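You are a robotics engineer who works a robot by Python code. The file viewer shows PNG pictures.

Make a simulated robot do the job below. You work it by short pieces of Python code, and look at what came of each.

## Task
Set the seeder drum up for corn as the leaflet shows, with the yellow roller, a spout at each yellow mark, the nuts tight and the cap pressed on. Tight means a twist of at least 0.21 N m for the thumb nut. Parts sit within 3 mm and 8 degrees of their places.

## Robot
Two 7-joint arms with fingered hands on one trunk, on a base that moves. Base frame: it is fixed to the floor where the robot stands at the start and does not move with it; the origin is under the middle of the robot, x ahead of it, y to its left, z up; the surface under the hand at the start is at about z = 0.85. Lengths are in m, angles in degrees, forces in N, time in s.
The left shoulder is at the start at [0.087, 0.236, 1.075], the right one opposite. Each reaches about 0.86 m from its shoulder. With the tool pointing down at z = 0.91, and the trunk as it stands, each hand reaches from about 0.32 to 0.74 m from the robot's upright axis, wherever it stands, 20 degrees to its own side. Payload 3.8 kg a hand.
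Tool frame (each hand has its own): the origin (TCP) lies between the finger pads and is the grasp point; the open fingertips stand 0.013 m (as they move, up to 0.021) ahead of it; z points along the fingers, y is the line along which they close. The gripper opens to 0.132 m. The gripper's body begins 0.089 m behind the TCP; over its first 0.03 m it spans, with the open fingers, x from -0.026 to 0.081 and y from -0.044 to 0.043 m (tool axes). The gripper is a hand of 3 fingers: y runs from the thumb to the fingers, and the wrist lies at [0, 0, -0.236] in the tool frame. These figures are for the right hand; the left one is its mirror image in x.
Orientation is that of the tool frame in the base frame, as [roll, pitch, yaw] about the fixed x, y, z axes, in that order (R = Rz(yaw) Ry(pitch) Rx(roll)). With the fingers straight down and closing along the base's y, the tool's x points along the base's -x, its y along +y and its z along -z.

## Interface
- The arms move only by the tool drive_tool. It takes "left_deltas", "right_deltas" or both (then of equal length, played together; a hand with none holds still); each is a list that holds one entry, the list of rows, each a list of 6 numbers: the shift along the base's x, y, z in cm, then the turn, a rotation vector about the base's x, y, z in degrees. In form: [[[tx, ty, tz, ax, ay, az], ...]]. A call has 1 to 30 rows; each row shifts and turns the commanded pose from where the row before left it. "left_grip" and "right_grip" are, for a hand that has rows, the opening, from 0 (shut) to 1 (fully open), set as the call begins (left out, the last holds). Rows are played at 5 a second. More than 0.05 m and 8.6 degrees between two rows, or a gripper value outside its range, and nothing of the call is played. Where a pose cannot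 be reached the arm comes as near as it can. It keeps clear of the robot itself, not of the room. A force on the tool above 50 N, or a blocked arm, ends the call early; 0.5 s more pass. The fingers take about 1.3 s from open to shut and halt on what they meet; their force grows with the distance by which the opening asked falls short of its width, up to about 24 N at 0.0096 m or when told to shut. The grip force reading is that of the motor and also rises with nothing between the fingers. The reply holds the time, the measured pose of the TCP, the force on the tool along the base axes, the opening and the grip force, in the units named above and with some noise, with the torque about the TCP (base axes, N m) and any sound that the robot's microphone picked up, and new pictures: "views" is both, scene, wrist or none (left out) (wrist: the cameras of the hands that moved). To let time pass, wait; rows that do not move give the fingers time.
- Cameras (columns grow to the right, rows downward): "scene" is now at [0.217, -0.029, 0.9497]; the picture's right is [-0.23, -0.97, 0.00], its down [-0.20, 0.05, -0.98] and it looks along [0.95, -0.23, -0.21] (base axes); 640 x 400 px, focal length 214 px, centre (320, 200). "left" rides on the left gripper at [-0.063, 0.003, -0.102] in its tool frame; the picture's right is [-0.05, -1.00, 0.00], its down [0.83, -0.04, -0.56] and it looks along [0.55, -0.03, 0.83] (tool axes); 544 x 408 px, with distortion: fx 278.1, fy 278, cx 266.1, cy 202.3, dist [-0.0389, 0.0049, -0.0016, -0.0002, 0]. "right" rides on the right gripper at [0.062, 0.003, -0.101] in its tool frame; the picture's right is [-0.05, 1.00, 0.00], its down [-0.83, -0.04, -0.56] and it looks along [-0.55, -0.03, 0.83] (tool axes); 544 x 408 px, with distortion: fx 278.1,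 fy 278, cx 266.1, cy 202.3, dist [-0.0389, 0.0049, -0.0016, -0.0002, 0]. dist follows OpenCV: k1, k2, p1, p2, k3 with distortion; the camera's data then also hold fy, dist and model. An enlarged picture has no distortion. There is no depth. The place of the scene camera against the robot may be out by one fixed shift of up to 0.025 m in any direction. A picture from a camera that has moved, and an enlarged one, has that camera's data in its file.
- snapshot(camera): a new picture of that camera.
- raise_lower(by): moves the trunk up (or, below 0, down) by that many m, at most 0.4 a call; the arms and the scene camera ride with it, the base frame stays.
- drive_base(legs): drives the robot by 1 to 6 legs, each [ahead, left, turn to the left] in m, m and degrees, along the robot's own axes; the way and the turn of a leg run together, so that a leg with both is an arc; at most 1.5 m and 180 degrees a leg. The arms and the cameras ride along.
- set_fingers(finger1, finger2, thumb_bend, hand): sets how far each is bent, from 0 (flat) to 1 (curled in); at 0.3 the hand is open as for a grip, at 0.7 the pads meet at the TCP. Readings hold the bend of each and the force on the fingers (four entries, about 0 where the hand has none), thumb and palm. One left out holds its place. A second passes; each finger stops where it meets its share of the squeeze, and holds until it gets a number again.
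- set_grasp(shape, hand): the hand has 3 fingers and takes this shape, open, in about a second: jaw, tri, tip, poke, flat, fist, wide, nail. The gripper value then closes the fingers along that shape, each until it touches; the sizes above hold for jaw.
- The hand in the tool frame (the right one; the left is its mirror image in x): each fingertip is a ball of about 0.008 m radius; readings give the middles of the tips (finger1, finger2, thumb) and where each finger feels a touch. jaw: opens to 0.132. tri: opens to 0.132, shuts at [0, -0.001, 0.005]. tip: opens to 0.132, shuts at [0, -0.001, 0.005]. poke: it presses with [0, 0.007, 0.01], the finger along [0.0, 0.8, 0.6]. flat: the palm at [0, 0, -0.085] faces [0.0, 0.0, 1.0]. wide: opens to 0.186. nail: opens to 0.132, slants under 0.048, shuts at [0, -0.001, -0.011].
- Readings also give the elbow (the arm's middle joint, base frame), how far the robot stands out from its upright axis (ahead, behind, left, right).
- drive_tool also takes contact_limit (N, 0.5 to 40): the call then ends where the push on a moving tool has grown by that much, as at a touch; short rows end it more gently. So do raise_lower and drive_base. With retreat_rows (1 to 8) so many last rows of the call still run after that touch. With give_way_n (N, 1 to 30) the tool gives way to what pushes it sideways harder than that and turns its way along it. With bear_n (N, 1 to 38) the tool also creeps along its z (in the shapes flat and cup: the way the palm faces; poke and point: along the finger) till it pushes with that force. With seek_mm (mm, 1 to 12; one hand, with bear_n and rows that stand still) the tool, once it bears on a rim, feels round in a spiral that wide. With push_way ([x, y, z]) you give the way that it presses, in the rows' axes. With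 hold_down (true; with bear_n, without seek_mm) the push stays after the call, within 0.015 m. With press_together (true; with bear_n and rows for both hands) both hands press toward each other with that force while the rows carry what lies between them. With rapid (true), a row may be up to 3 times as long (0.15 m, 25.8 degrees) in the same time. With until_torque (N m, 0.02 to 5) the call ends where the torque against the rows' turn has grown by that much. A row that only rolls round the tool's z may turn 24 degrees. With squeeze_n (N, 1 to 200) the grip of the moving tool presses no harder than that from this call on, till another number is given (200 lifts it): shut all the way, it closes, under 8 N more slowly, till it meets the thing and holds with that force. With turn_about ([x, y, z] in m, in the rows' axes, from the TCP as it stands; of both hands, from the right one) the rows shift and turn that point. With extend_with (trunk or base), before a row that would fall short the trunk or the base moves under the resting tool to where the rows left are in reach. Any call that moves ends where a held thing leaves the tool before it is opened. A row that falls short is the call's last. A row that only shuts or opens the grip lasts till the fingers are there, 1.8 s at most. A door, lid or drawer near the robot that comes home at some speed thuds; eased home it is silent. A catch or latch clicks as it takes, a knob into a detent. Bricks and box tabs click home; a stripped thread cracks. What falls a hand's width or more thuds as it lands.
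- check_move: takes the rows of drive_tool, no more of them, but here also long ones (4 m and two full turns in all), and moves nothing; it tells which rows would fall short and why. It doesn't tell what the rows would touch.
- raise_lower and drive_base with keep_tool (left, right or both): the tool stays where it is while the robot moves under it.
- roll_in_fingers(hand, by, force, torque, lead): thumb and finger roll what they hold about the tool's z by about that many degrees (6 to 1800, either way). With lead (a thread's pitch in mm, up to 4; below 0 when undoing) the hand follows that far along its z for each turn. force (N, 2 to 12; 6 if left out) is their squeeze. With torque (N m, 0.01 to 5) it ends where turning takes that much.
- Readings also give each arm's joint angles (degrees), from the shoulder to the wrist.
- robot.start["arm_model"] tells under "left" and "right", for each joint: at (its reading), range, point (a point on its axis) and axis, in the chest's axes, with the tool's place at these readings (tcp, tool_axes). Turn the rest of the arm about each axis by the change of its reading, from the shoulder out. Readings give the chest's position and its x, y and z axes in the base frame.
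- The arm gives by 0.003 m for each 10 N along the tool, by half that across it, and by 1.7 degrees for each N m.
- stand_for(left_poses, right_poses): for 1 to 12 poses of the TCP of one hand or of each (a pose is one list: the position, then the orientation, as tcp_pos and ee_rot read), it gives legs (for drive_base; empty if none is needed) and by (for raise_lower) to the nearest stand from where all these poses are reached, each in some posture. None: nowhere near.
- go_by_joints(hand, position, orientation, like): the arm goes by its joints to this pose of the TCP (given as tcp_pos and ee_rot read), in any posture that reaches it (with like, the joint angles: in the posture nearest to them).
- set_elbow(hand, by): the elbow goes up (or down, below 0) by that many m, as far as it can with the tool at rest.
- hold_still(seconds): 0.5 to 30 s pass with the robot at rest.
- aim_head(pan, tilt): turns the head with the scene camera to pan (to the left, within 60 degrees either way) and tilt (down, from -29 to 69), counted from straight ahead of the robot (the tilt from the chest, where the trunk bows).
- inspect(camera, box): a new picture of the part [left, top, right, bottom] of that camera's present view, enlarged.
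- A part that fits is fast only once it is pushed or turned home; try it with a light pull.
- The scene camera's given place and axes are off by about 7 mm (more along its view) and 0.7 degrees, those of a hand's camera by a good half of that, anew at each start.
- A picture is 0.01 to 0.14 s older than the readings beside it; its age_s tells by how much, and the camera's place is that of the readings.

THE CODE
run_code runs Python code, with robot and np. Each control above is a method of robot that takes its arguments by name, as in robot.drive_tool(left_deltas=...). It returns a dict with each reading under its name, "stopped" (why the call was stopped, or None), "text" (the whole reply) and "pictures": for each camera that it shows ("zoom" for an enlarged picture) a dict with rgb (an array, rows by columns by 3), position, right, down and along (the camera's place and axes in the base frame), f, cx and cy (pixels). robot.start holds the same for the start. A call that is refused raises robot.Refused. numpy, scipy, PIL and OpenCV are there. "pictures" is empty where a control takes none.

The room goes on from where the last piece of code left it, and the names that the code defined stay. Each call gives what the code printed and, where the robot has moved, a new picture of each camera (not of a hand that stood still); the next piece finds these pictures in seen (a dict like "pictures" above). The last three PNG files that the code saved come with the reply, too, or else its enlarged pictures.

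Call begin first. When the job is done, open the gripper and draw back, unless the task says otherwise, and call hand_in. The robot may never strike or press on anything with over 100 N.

Request:
begin()

```text
The code runs in /workdir/runs/start0.
time_s: 0.0
left_tcp_pos: [0.3887, 0.2056, 0.9876]
left_ee_rot: [-180.0, -0.1, -180.0]
left_contact_force: [0.5, -0.4, -0.7]
left_wrist_torque: [-0.01, 0.01, 0.0]
left_width: 0.1319
left_grip_force: 0.2
left_shape: jaw
left_bend: [0.3, 0.3, 0.3]
left_finger forces: [0.0, 0.0, 0.0, 0.0, 0.0, 0.0]
left_fingertips: [[-0.0116, 0.0742, 0.0044], [0.0119, 0.0741, 0.0049], [0.0001, -0.0746, 0.0041]]
left_joint angles: [96.2, 71.7, -33.3, 125.4, -70.7, 114.1, -9.7]
left_elbow: [0.3172, 0.4642, 1.0926]
right_tcp_pos: [0.3608, -0.0949, 1.1207]
right_ee_rot: [179.9, -0.1, 179.9]
right_contact_force: [0.4, -0.2, 0.6]
right_wrist_torque: [0.0, -0.02, -0.01]
right_width: 0.1318
right_grip_force: 0.1
right_shape: jaw
right_bend: [0.3, 0.3, 0.3]
right_finger forces: [0.0, 0.0, 0.0, 0.0, 0.1, 0.1]
right_fingertips: [[0.0123, 0.0733, 0.0048], [-0.0118, 0.0743, 0.0045], [0.0006, -0.0745, 0.0039]]
right_joint angles: [131.5, 57.2, -49.1, 109.4, 124.6, -115.1, 4.7]
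right_elbow: [0.3551, -0.3608, 1.2134]
trunk travel left (down, up): [-0.375, 0.107]
robot x, y, heading: [0.001, 0.0002, -0.1]
stands out: [0.476, 0.28, 0.538, 0.43]
chest position: [0.0403, -0.0015, 1.0753]
chest axes: [[0.8929, 0.0, -0.4503], [0.0, 1.0, 0.0], [0.4503, 0.0, 0.8929]]
head pan, tilt: [-13.4, 12.2]
at 0 s; pictures: scene, right, left
```

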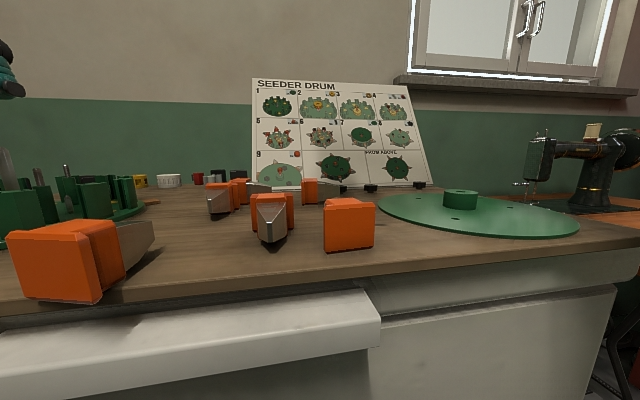

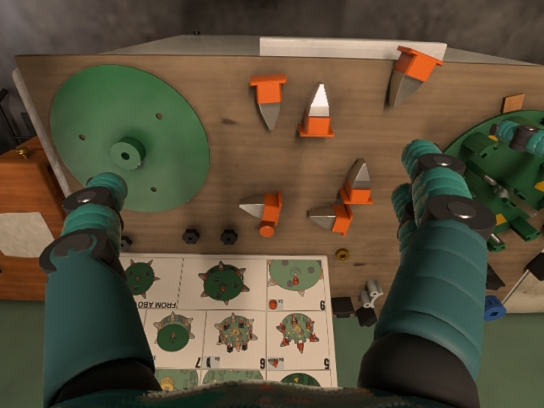

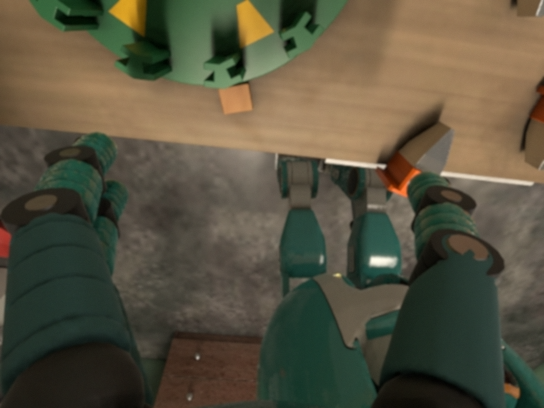

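```python
from PIL import Image
import cv2
print(robot.start.keys())
print(robot.start['arm_model'])
r=robot.inspect(camera='scene', box=[245,70,435,195])
print(r['text'])
z=r['pictures']['zoom']; print({k:v for k,v in z.items() if k!='rgb'}, z['rgb'].shape)
```

```text
dict_keys(['stopped', 'text', 'time_s', 'left_tcp_pos', 'left_ee_rot', 'left_contact_force', 'left_wrist_torque', 'left_width', 'left_grip_force', 'left_shape', 'left_bend', 'left_finger forces', 'left_fingertips', 'left_joint angles', 'left_elbow', 'right_tcp_pos', 'right_ee_rot', 'right_contact_force', 'right_wrist_torque', 'right_width', 'right_grip_force', 'right_shape', 'right_bend', 'right_finger forces', 'right_fingertips', 'right_joint angles', 'right_elbow', 'trunk travel left (down, up)', 'robot x, y, heading', 'stands out', 'chest position', 'chest axes', 'head pan, tilt', 'pictures', 'arm_model'])
{'left': {'at': [96.23, 71.74, -33.3, 125.41, -70.74, 114.06, -9.74], 'range': [[-66.0, 170.0], [-23.0, 147.0], [-147.0, 147.0], [2.0, 144.0], [-164.0, 164.0], [-115.0, 115.0], [-172.0, 172.0]], 'point': [[0.02, 0.1739, 0.0], [0.0403, 0.2362, 0.0216], [0.096, 0.3097, 0.0507], [0.2366, 0.4644, 0.1407], [0.2523, 0.3874, 0.202], [0.243, 0.2053, 0.2898], [0.2678, 0.2053, 0.2407]], 'axis': [[0.0, -0.9553, -0.2955], [-0.1085, -0.2938, 0.9497], [-0.5766, -0.7596, -0.3009], [0.7364, -0.3236, -0.5941], [0.0457, 0.8999, -0.4337], [0.8801, 0.1692, 0.4437], [-0.4502, 0.0, 0.8929]], 'slides': [False, False, False, False, False, False, False], 'tcp': [0.3494, 0.2053, 0.0787], 'tool_axes': [[-0.8929, 0.0, -0.4502], [0.0, 1.0, 0.0], [0.4502, 0.0, -0.8929]]}, 'right': {'at': [131.45, 57.19, -49.07, 109.45, 124.58, -115.07, 4.73], 'range': [[-66.0, 170.0], [-23.0, 147.0], [-147.0, 147.0], [2.0, 144.0], [-164.0, 164.0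], [-115.0, 115.0], [-172.0, 172.0]], 'point': [[0.02, -0.1739, 0.0], [0.0353, -0.2329, 0.0324], [0.0908, -0.2778, 0.0976], [0.2183, -0.3591, 0.2677], [0.2092, -0.2783, 0.3254], [0.1572, -0.0957, 0.3955], [0.182, -0.0957, 0.3464]], 'axis': [[0.0, -0.9553, 0.2955], [0.662, -0.2215, -0.7161], [0.5741, -0.4643, 0.6744], [-0.8158, -0.3944, 0.423], [-0.2568, 0.9024, 0.3461], [0.8897, 0.0808, 0.4494], [0.4508, 0.0012, -0.8926]], 'slides': [False, False, False, False, False, False, False], 'tcp': [0.2638, -0.0955, 0.1845], 'tool_axes': [[-0.8926, 0.0016, -0.4508], [0.0009, 1.0, 0.0018], [0.4508, 0.0012, -0.8926]]}}
3.20 times; it has an f, cx and cy of its own
{'position': array([ 0.217 , -0.029 ,  0.9497]), 'right': array([-0.2313, -0.9729,  0.    ]), 'down': array([-0.2048,  0.0487, -0.9776]), 'along': array([ 0.9511, -0.2261, -0.2105]), 'f': 686.3, 'cx': 256.0, 'cy': 416.0, 'age_s': 0.106} (400, 640, 3)
at 0 s; pictures: 002_zoom.png
```

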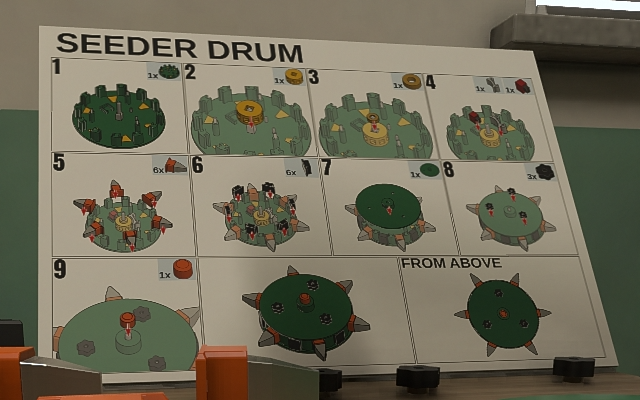

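```python
def save(pic,name,scale=1):
    a=pic['rgb'] if isinstance(pic,dict) else pic
    im=Image.fromarray(a)
    if scale!=1: im=im.resize((int(im.width*scale),int(im.height*scale)),Image.LANCZOS)
    im.save(name)
def zoom(cam,box,name=None,scale=1):
    r=robot.inspect(camera=cam,box=list(box)); z=r['pictures']['zoom']
    if name: save(z,name,scale)
    return z
zoom('scene',[250,85,350,148],'a.png',2)
zoom('scene',[330,85,430,148],'b.png',2)
zoom('scene',[250,125,350,188],'c.png',2)
```

```text
at 0 s; pictures: a.png, b.png, c.png
```

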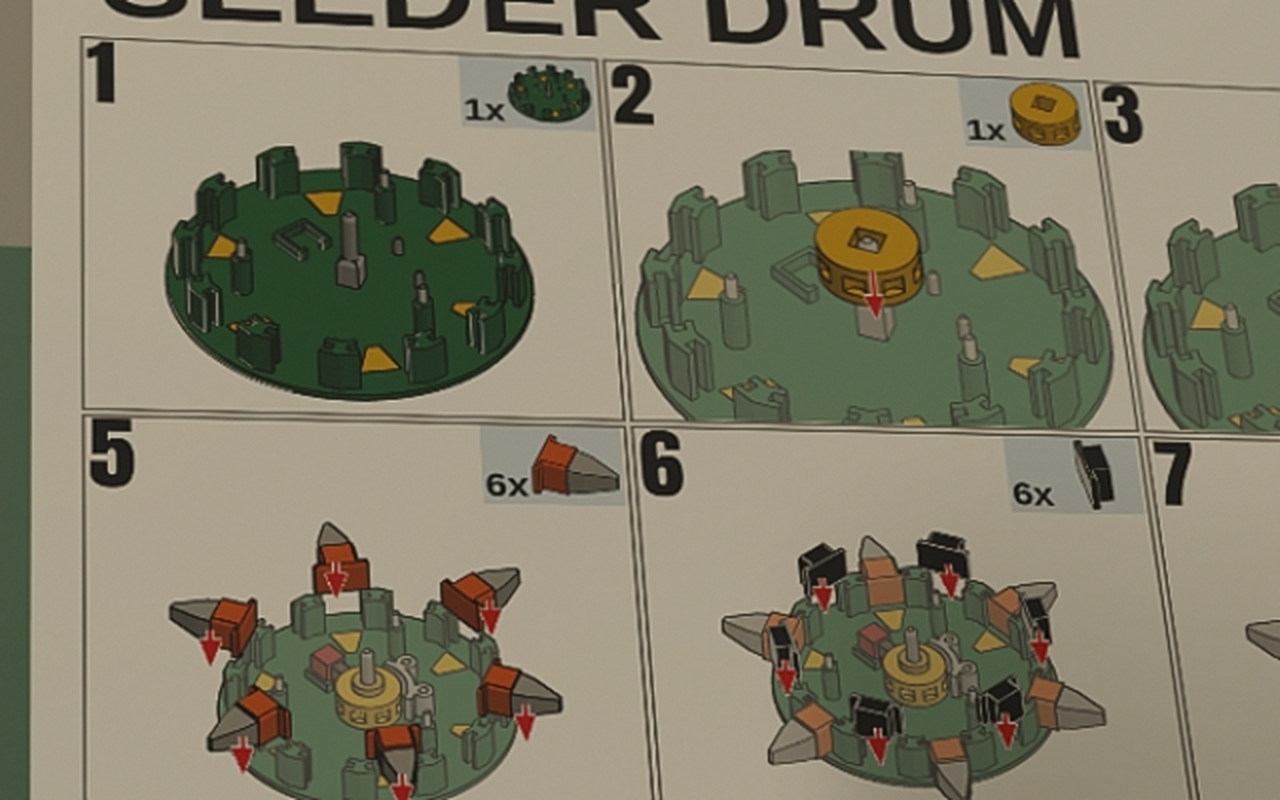

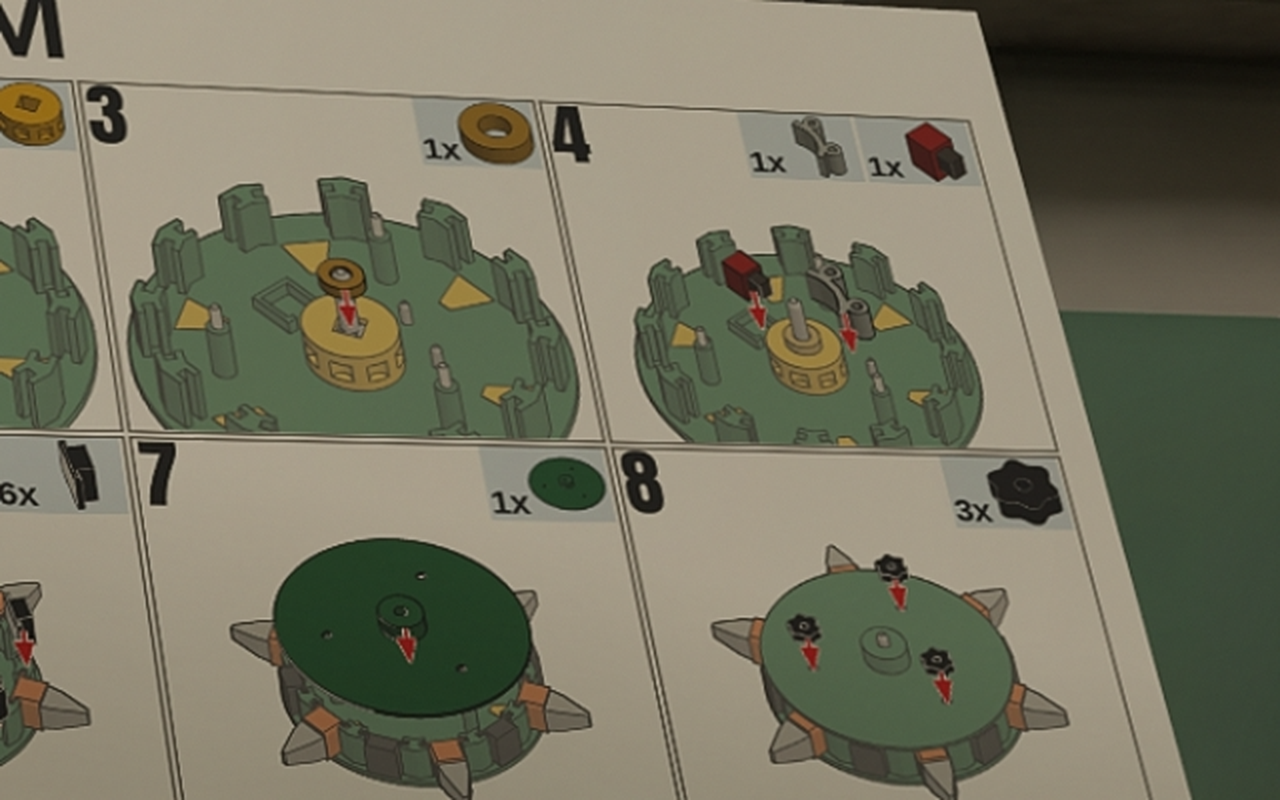

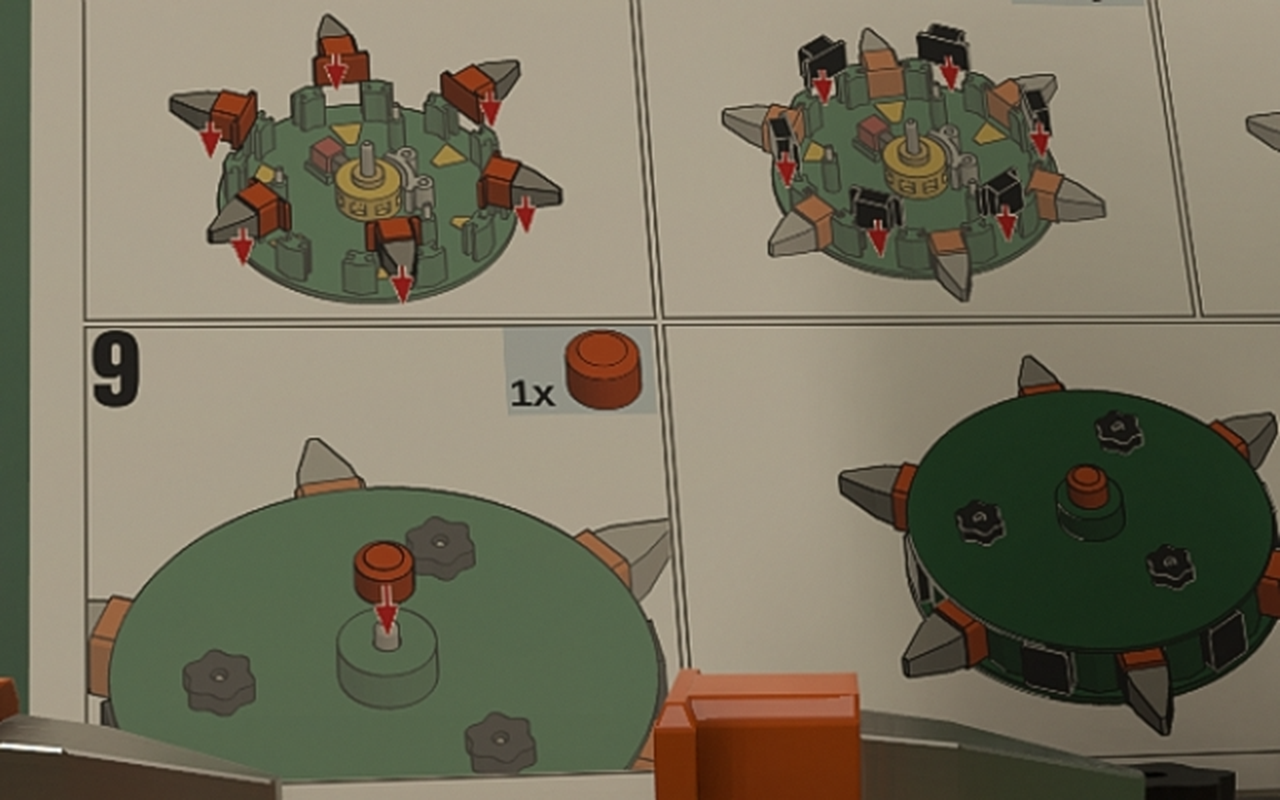

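```python
r=robot.aim_head(pan=35,tilt=12)
save(r['pictures']['scene'],'a.png',2)
r=robot.snapshot(camera='right')
save(r['pictures']['right'],'b.png',2)
print(r['text'])
```

```text
taken
at 2 s; pictures: scene, a.png, b.png
```

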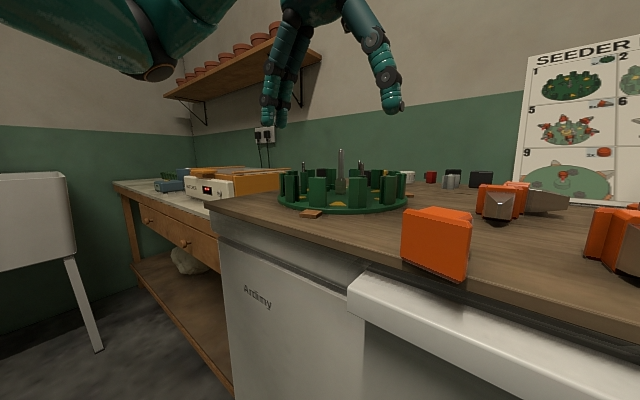

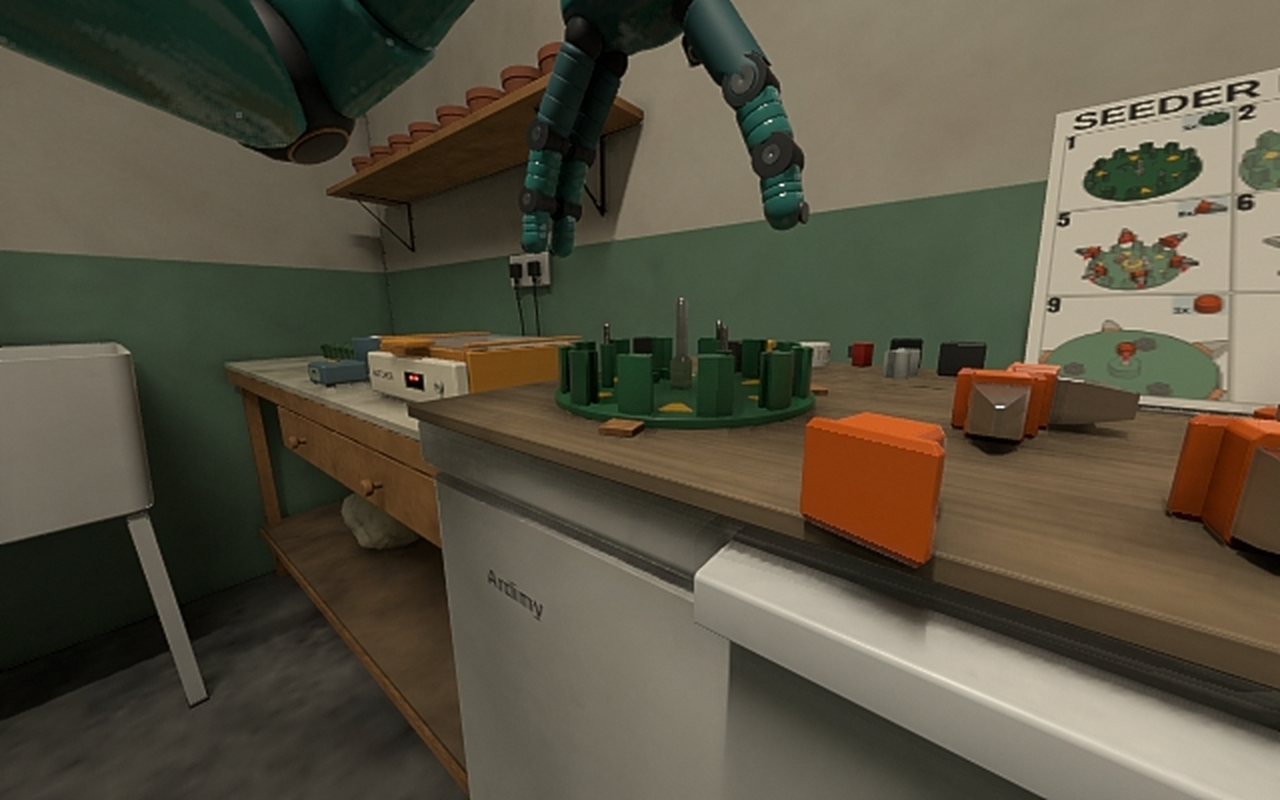

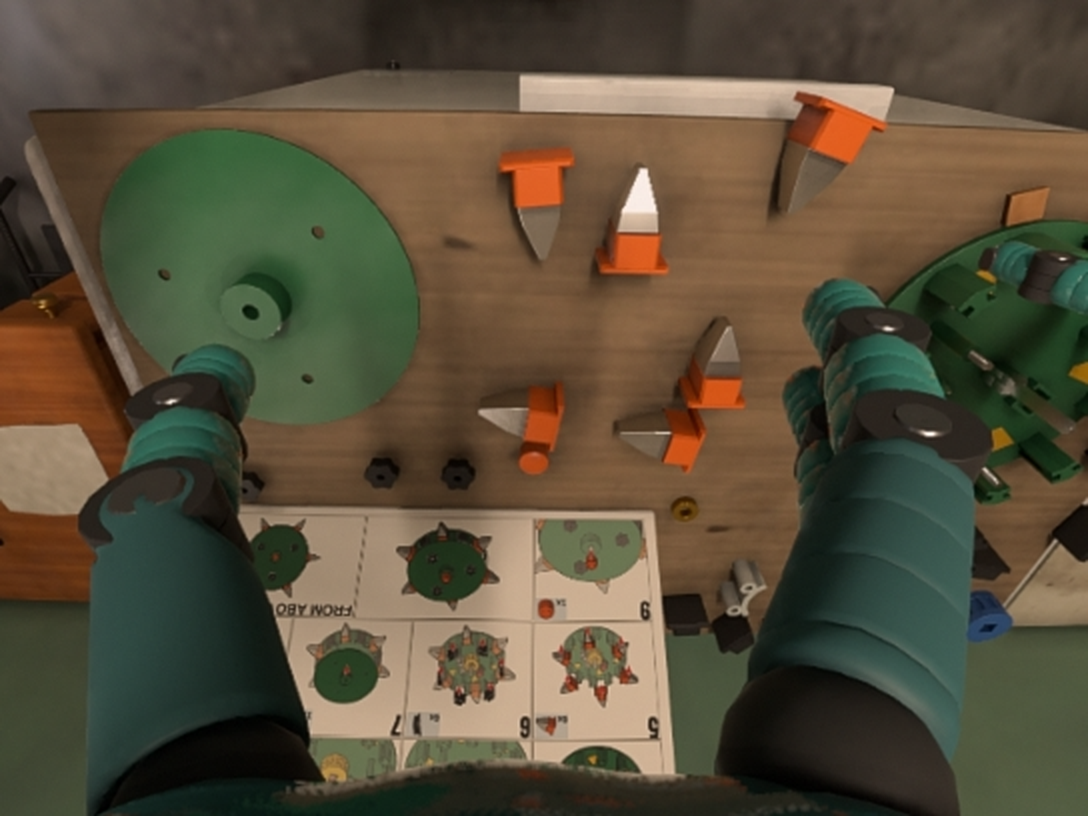

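```python
from scipy.spatial.transform import Rotation as Rot
import time, json
print({k:v for k,v in r['pictures']['right'].items() if k!='rgb'})
print(r.keys())
S={}
def upd(r):
    for k,v in r.items():
        if k not in('pictures','text'): S[k]=v
    return r
upd(robot.start)
def RM(e): return Rot.from_euler('xyz',e,degrees=True).as_matrix()
def pose(h): return np.array(S[h+'_tcp_pos'],float), RM(S[h+'_ee_rot'])
def Rz(a): return Rot.from_euler('z',a,degrees=True).as_matrix()
def Ry(a): return Rot.from_euler('y',a,degrees=True).as_matrix()
def Rx(a): return Rot.from_euler('x',a,degrees=True).as_matrix()
RD=np.diag([-1.,1,-1])
def down(yaw): return Rz(yaw)@RD
def camM(p): return np.array([p['right'],p['down'],p['along']],float)
def Kd(p):
    K=np.array([[p['f'],0,p['cx']],[0,p.get('fy',p['f']),p['cy']],[0,0,1.]])
    d=np.array(p.get('dist',[0,0,0,0,0]),float)
    return K,d
def proj(p,P):
    P=np.atleast_2d(np.array(P,float)); X=(P-p['position'])@camM(p).T
    K,d=Kd(p); x=X[:,0]/X[:,2]; y=X[:,1]/X[:,2]; r2=x*x+y*y
    rad=1+d[0]*r2+d[1]*r2**2+d[4]*r2**3
    xd=x*rad+2*d[2]*x*y+d[3]*(r2+2*x*x); yd=y*rad+d[2]*(r2+2*y*y)+2*d[3]*x*y
    return np.stack([K[0,0]*xd+K[0,2],K[1,1]*yd+K[1,2]],1)
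def ray(p,uv):
    K,d=Kd(p); uv=np.atleast_2d(np.array(uv,float))
    n=cv2.undistortPoints(uv.reshape(-1,1,2),K,d).reshape(-1,2)
    v=np.c_[n,np.ones(len(n))]@np.linalg.inv(camM(p)).T
    return v/np.linalg.norm(v,axis=1,keepdims=True)
def hit(p,uv,z):
    v=ray(p,uv); t=(z-p['position'][2])/v[:,2]
    o=p['position']+v*t[:,None]
    return o[0] if np.ndim(uv)==1 else o
def tri(obs):
    A=np.zeros((3,3));b=np.zeros(3)
    for p,uv in obs:
        v=ray(p,uv)[0]; M=np.eye(3)-np.outer(v,v); A+=M; b+=M@p['position']
    X=np.linalg.solve(A,b)
    return X,[np.round(proj(p,X)[0]-uv,1) for p,uv in obs]
np.set_printoptions(precision=4,suppress=True,linewidth=150)
p=r['pictures']['right']
for n,uv in dict(cover=(125,156),sp1=(269,95),washer=(342,254),nut1=(190,236),edge1=(16,55),edge2=(500,63)).items(): print(n,hit(p,uv,0.86))
```

```text
{'position': array([ 0.2975, -0.0923,  1.2213]), 'right': array([5.460e-02, 9.985e-01, 6.000e-04]), 'down': array([ 0.8293, -0.0456,  0.5571]), 'along': array([ 0.5562, -0.0298, -0.8305]), 'f': 278.1, 'cx': 266.1, 'cy': 202.3, 'fy': 278.0, 'dist': array([-0.0389,  0.0049, -0.0016, -0.0002,  0.    ]), 'model': 'radial', 'age_s': 0.099}
dict_keys(['stopped', 'text', 'taken', 'pictures'])
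cover [ 0.4496 -0.301   0.86  ]
sp1 [ 0.3788 -0.0929  0.86  ]
washer [0.6589 0.0248 0.86  ]
nut1 [ 0.6017 -0.239   0.86  ]
edge1 [ 0.3137 -0.3902  0.86  ]
edge2 [0.3541 0.1866 0.86  ]
at 2 s; pictures: none, as the robot has not moved
```

```python
def rows_to(p0,R0,p1,R1,step=0.03,rstep=7):
    d=np.array(p1)-p0; rv=Rot.from_matrix(R1@R0.T).as_rotvec(degrees=True)
    n=int(max(1,np.ceil(np.linalg.norm(d)/step-1e-6),np.ceil(np.linalg.norm(rv)/rstep-1e-6)))
    return [list(d*100/n)+list(rv/n)]*n
def brief(r,h):
    return f"t={r['time_s']} {h} p={np.array(r[h+'_tcp_pos'])} e={r[h+'_ee_rot']} F={r[h+'_contact_force']} T={r[h+'_wrist_torque']} w={r[h+'_width']} g={r[h+'_grip_force']} stop={r['stopped']}"
def drive(h,rows,grip=None,quiet=False,**kw):
    rows=[[float(x) for x in q] for q in rows]
    a={h+'_deltas':[rows]}
    if grip is not None: a[h+'_grip']=float(grip)
    r=upd(robot.drive_tool(**a,**kw))
    if not quiet or r['stopped']: print(brief(r,h))
    extra=[k for k in r if 'sound' in k or 'heard' in k]
    for k in extra: print('  ',k,r[k])
    return r
def move(h,p1=None,R1=None,grip=None,step=0.03,rstep=7,quiet=False,**kw):
    p0,R0=pose(h)
    if p1 is None: p1=p0
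    if R1 is None: R1=R0
    rows=rows_to(p0,R0,np.array(p1,float),R1,step,rstep)
    while rows:
        r=drive(h,rows[:30],grip,quiet=quiet or len(rows)>30,**kw); rows=rows[30:]
        if r['stopped']: break
    return r
def check(h,p1,R1):
    p0,R0=pose(h); rows=rows_to(p0,R0,np.array(p1,float),R1,0.05,10)
    r=robot.check_move(**{h+'_deltas':[[[float(x) for x in q] for q in rows]]}); print(r['text']); return r
def snap(c,name=None,scale=2):
    p=robot.snapshot(camera=c)['pictures'][c]
    if name: save(p,name,scale)
    return p
r=move('left',[0.39,0.22,1.10],down(0))
print(r['text'])
check('left',[0.62,0.25,1.10],down(0))
```

```text
t=2.8 left p=[0.3883 0.2225 1.1005] e=[-180.0, -0.1, -180.0] F=[0.8, -0.3, 0.0] T=[-0.01, 0.03, 0.01] w=0.1319 g=0.1 stop=None
time_s: 2.8
left_tcp_pos: [0.3883, 0.2225, 1.1005]
left_ee_rot: [-180.0, -0.1, -180.0]
left_contact_force: [0.8, -0.3, 0.0]
left_wrist_torque: [-0.01, 0.03, 0.01]
left_width: 0.1319
left_grip_force: 0.1
left_shape: jaw
left_bend: [0.3, 0.3, 0.3]
left_finger forces: [0.0, 0.0, 0.0, 0.0, 0.0, 0.0]
left_fingertips: [[-0.0116, 0.0742, 0.0044], [0.0119, 0.0741, 0.0049], [0.0001, -0.0746, 0.0041]]
left_joint angles: [126.6, 80.5, -53.1, 112.8, -56.5, 114.8, -18.0]
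left_elbow: [0.2825, 0.4641, 1.1978]
right_tcp_pos: [0.3607, -0.095, 1.1212]
right_ee_rot: [179.9, 0.0, 179.9]
right_contact_force: [-0.5, 0.3, -0.4]
right_wrist_torque: [0.0, 0.0, -0.03]
right_width: 0.1318
right_grip_force: 0.1
right_shape: jaw
right_bend: [0.3, 0.3, 0.3]
right_finger forces: [0.0, 0.1, 0.1, 0.1, 0.0, 0.1]
right_fingertips: [[0.0123, 0.0733, 0.0048], [-0.0118, 0.0743, 0.0045], [0.0006, -0.0745, 0.0039]]
right_joint angles: [131.7, 57.0, -48.7, 109.2, 124.7, -115.5, 5.0]
right_elbow: [0.3575, -0.3564, 1.2107]
left joints allow a turn about the tool's z of: [150.0, -200.0]
trunk travel left (down, up): [-0.375, 0.107]
robot x, y, heading: [0.001, 0.0002, -0.1]
stands out: [0.476, 0.28, 0.536, 0.429]
chest position: [0.0422, 0.0005, 1.0735]
chest axes: [[0.8914, 0.0, -0.4532], [0.0, 1.0, 0.0], [0.4532, 0.0, 0.8914]]
head pan, tilt: [34.9, 12.0]
every row is in reach
left fingertips at the last pose, as now bent (base frame): [[0.633, 0.321, 1.094], [0.609, 0.321, 1.094], [0.621, 0.172, 1.095]]
at 3 s; pictures: scene, left
```

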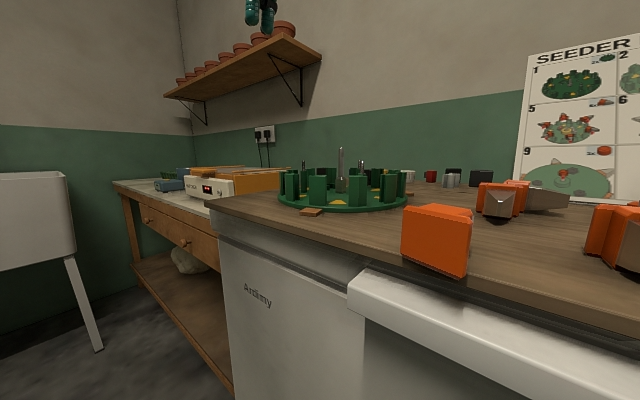

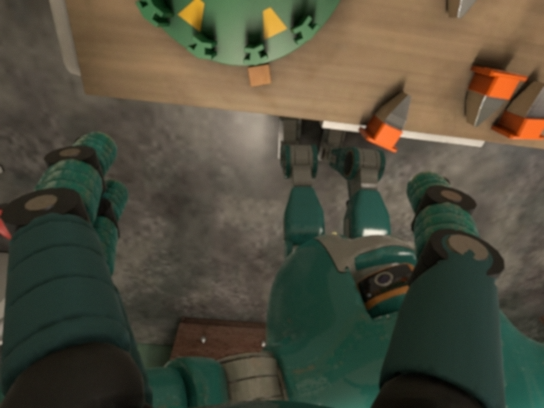

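```python
Rl=Ry(-30)@down(0)
print(Rl)
r=move('left',[0.52,0.27,1.03],Rl)
pL1=snap('left','a.png')
print({k:v for k,v in pL1.items() if k!='rgb'})
```

```text
[[-0.866  0.     0.5  ]
 [ 0.     1.     0.   ]
 [-0.5    0.    -0.866]]
t=4.4 left p=[0.5232 0.266  1.0278] e=[179.9, 30.4, 180.0] F=[0.1, -0.1, 0.2] T=[-0.02, -0.01, 0.03] w=0.1319 g=0.1 stop=None
{'position': array([0.5247, 0.2703, 1.1475]), 'right': array([ 0.0444, -0.9988,  0.0238]), 'down': array([-0.9974, -0.043 ,  0.0589]), 'along': array([-0.0577, -0.0264, -0.998 ]), 'f': 278.1, 'cx': 266.1, 'cy': 202.3, 'fy': 278.0, 'dist': array([-0.0389,  0.0049, -0.0016, -0.0002,  0.    ]), 'model': 'radial', 'age_s': 0.072}
at 4 s; pictures: scene, left, a.png
```

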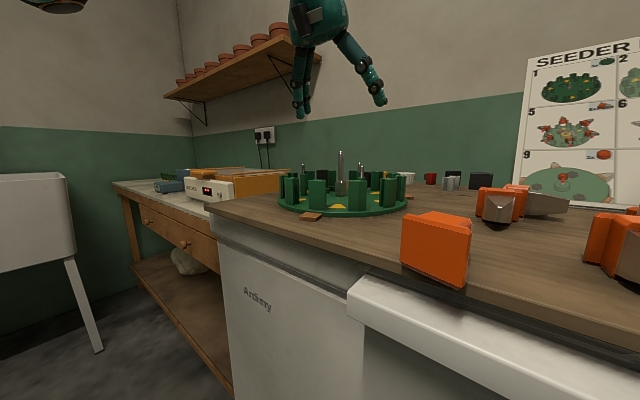

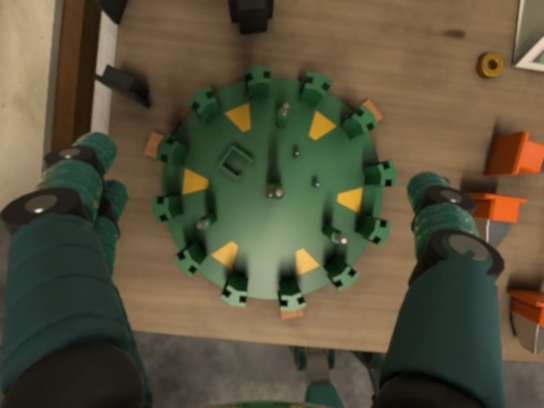

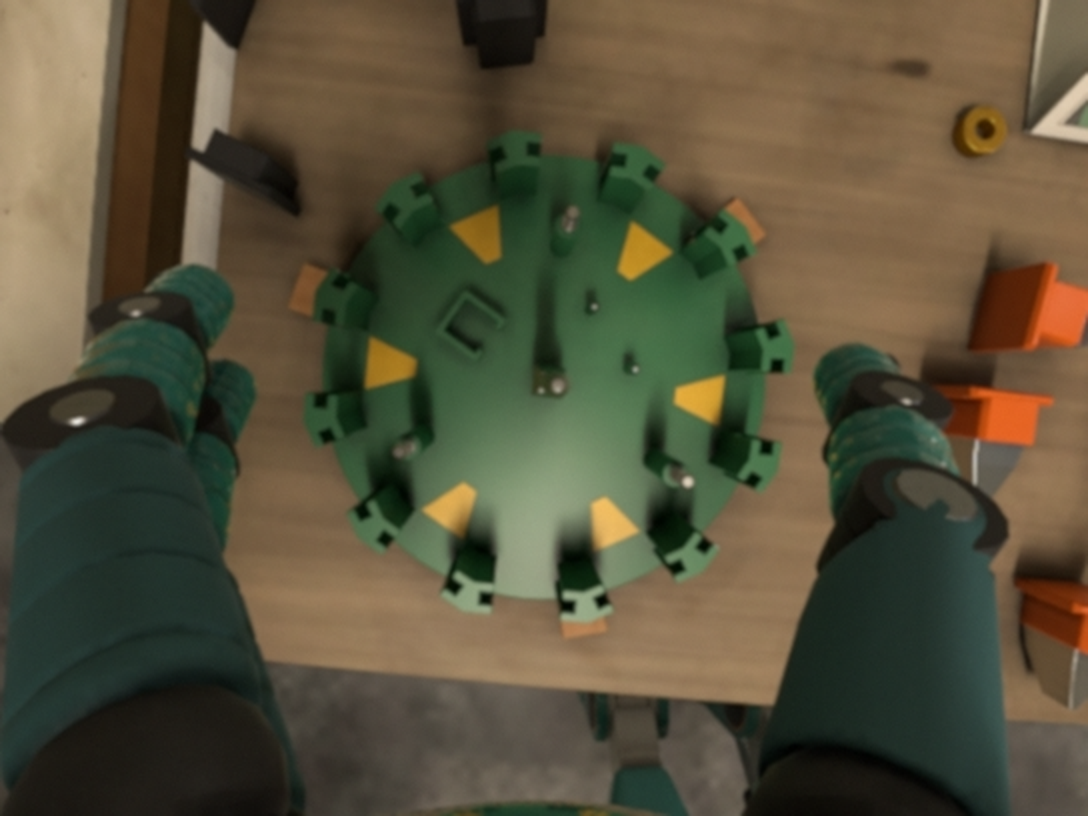

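```python
zL1=zoom('left',[140,60,410,330],'a.png',2)
print({k:v for k,v in zL1.items() if k!='rgb'},zL1['rgb'].shape)
r=move('left',[0.70,0.27,1.03],Rl)
pL2=snap('left','b.png')
```

```text
{'position': array([0.5247, 0.2703, 1.1475]), 'right': array([ 0.0444, -0.9988,  0.0238]), 'down': array([-0.9974, -0.043 ,  0.0589]), 'along': array([-0.0577, -0.0264, -0.998 ]), 'f': 413.7, 'cx': 258.1, 'cy': 215.3, 'age_s': 0.072} (410, 544, 3)
t=6.0 left p=[0.7004 0.2706 1.0304] e=[-179.8, 29.5, -180.0] F=[-0.1, 0.2, 1.0] T=[0.05, 0.04, 0.01] w=0.1319 g=0.2 stop=None
at 6 s; pictures: scene, left, a.png, b.png
```

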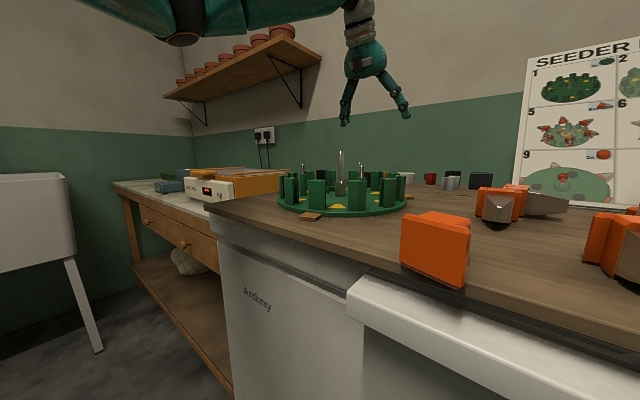

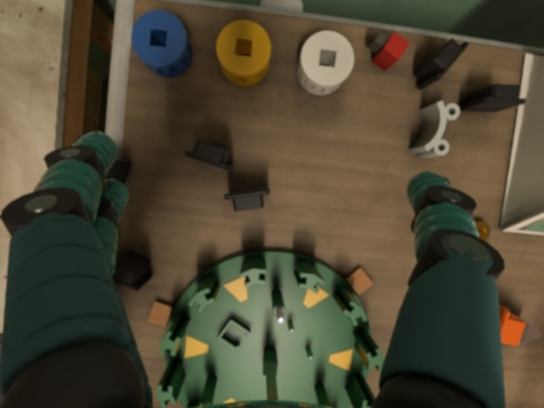

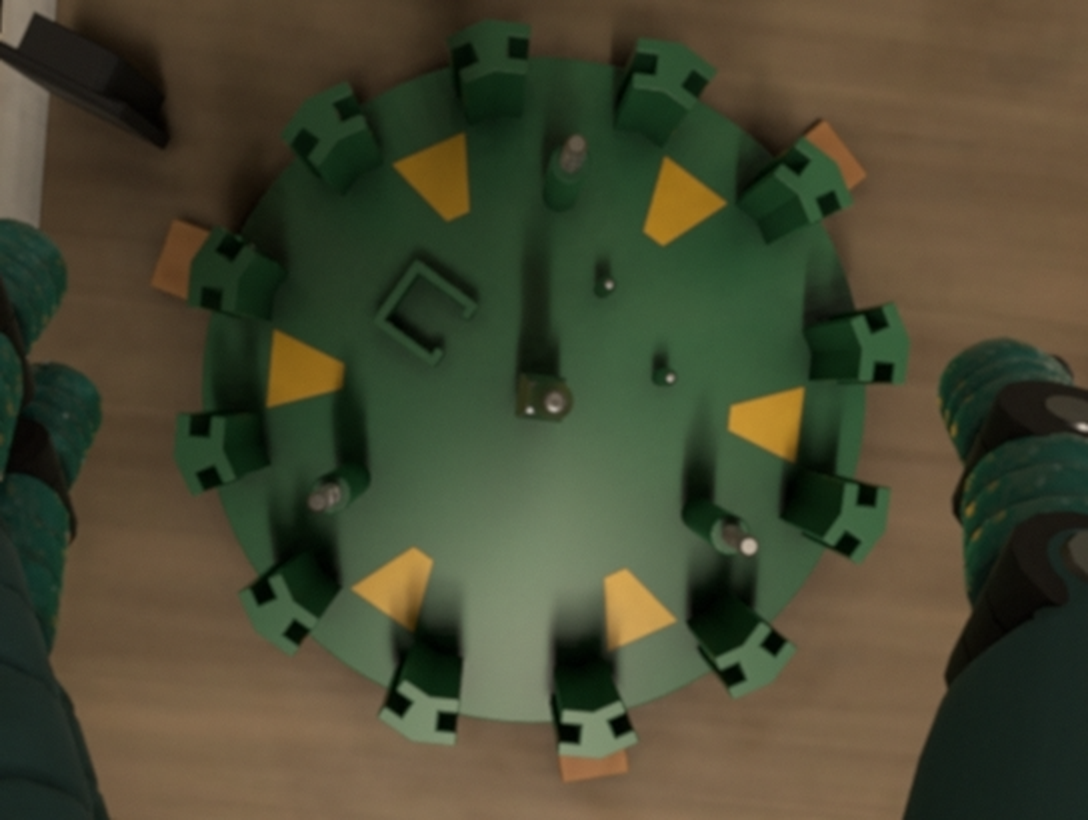

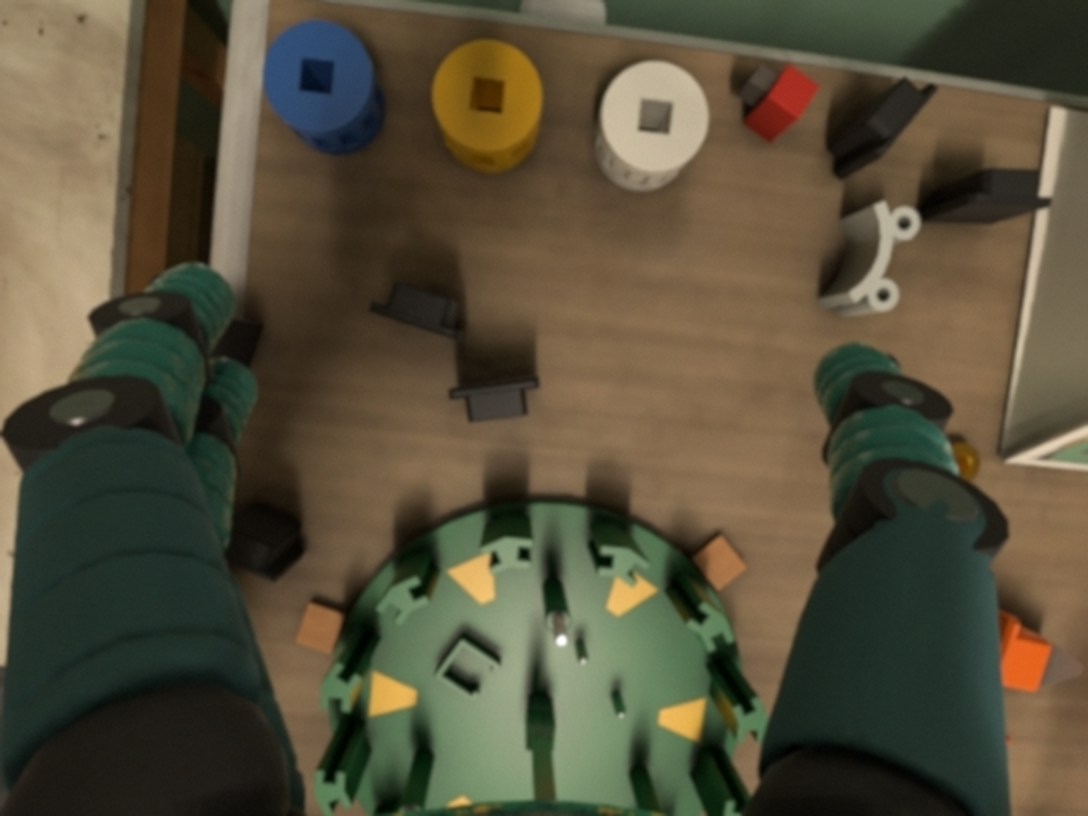

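```python
CAM={'left':(np.array([-0.063,0.003,-0.102]),np.array([0.55,-0.03,0.83])),'right':(np.array([0.062,0.003,-0.101]),np.array([-0.55,-0.03,0.83]))}
def look_pose(h,C,D,R):
    off,al=CAM[h]; al=al/np.linalg.norm(al)
    return np.array(C)-D*(R@al)-R@off
C0=hit(pL1,(272,189),0.86); print(C0)
def camdown(h,yaw,tilt=33):
    return Rz(yaw)@Ry(-tilt if h=='left' else tilt)@RD
def settle(t=0.5): return upd(robot.hold_still(seconds=t))
def zoom_at(cam,P,half,name=None,scale=1.5,p=None):
    if p is None: p=snap(cam)
    uv=proj(p,P)[0]
    W,H=(640,400) if cam=='scene' else (544,408)
    hw=half; hh=half*H/W
    u=np.clip(uv[0],hw,W-hw); v=np.clip(uv[1],hh,H-hh)
    return zoom(cam,[int(round(u-hw)),int(round(v-hh)),int(round(u+hw)),int(round(v+hh))],name,scale)
views=[]
for yaw,tilt,D in [(0,33,0.27),(45,33,0.27),(0,15,0.28),(-45,33,0.27),(-90,33,0.27),(-90,15,0.28),(-135,25,0.28),(90,25,0.28)]:
    R=camdown('left',yaw,tilt); P=look_pose('left',C0,D,R); print(yaw,tilt,P); check('left',P,R)
```

```text
[0.5221 0.2572 0.86  ]
0 33 [0.5273 0.2624 1.01  ]
every row is in reach
left fingertips at the last pose, as now bent (base frame): [[0.538, 0.337, 1.013], [0.518, 0.337, 1.0], [0.528, 0.188, 1.007]]
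45 33 [0.5221 0.2645 1.01  ]
every row is in reach
left fingertips at the last pose, as now bent (base frame): [[0.477, 0.327, 1.013], [0.463, 0.312, 1.0], [0.575, 0.214, 1.007]]
0 15 [0.5766 0.2627 1.0105]
every row is in reach
left fingertips at the last pose, as now bent (base frame): [[0.588, 0.337, 1.01], [0.565, 0.337, 1.004], [0.576, 0.188, 1.007]]
-45 33 [0.5294 0.2572 1.01  ]
every row is in reach
left fingertips at the last pose, as now bent (base frame): [[0.589, 0.301, 1.013], [0.575, 0.315, 1.0], [0.476, 0.203, 1.007]]
-90 33 [0.5272 0.252  1.01  ]
every row is in reach
left fingertips at the last pose, as now bent (base frame): [[0.6, 0.24, 1.013], [0.6, 0.26, 1.0], [0.451, 0.25, 1.007]]
-90 15 [0.5275 0.2027 1.0105]
every row is in reach
left fingertips at the last pose, as now bent (base frame): [[0.6, 0.19, 1.01], [0.6, 0.214, 1.003], [0.451, 0.202, 1.007]]
-135 25 [0.5064 0.2339 1.0177]
left hand would fall short: row 14 (row 14: joint 6, 7 at its end (1 is at the shoulder); short by 0.005 m and 5.0 degrees; another posture of the arm reaches the last pose; with extend_with the robot looks for a place from which the rows are in reach)
left fingertips at the last pose, as now bent (base frame): [[0.547, 0.173, 1.019], [0.563, 0.189, 1.009], [0.45, 0.287, 1.015]]
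90 25 [0.5166 0.2848 1.0177]
every row is in reach
left fingertips at the last pose, as now bent (base frame): [[0.441, 0.298, 1.019], [0.441, 0.277, 1.009], [0.59, 0.287, 1.014]]
at 6 s; pictures: scene
```

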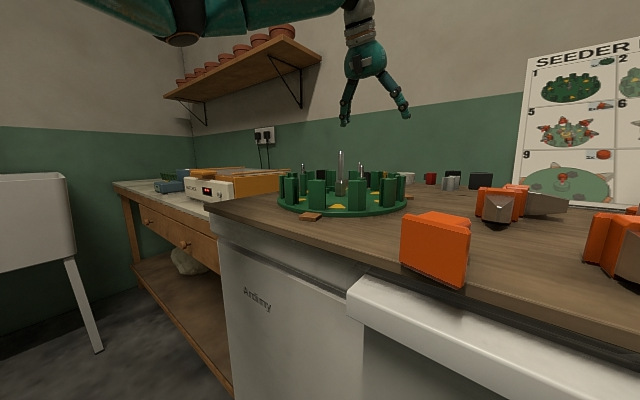

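```python
viewsL=[]
def takeview(h,C,D,yaw,tilt,lst,half=165,dC=(0,0,0)):
    R=camdown(h,yaw,tilt); P=look_pose(h,np.array(C)+dC,D,R)
    r=move(h,P,R,quiet=True); settle(0.5)
    p=snap(h); z=zoom_at(h,C,half,p=p); 
    lst.append(dict(z=z,p=p,pose=pose(h))); return z
for yaw,tilt,D,dC in [(0,33,0.27,(0,0,0)),(0,10,0.28,(0,0,0)),(45,33,0.27,(0,0,0)),(85,25,0.28,(0,0,0)),(0,50,0.29,(0,0,0)),(-45,33,0.25,(0,0,0)),(-90,33,0.27,(0,0,0)),(-90,12,0.28,(0,0,0)),(-20,30,0.34,(0,0,0))]:
    takeview('left',C0,D,yaw,tilt,viewsL,dC=dC)
def montage(ims,name,cols=3,scale=1):
    ims=[i['rgb'] if isinstance(i,dict) else i for i in ims]
    H=max(i.shape[0] for i in ims); W=max(i.shape[1] for i in ims)
    rows=(len(ims)+cols-1)//cols; M=np.zeros((rows*H,cols*W,3),np.uint8)
    for k,i in enumerate(ims): M[(k//cols)*H:(k//cols)*H+i.shape[0],(k%cols)*W:(k%cols)*W+i.shape[1]]=i
    save(M,name,scale)
montage([v['z'] for v in viewsL],'a.png')
```

```text
at 29 s; pictures: scene, left, a.png
```

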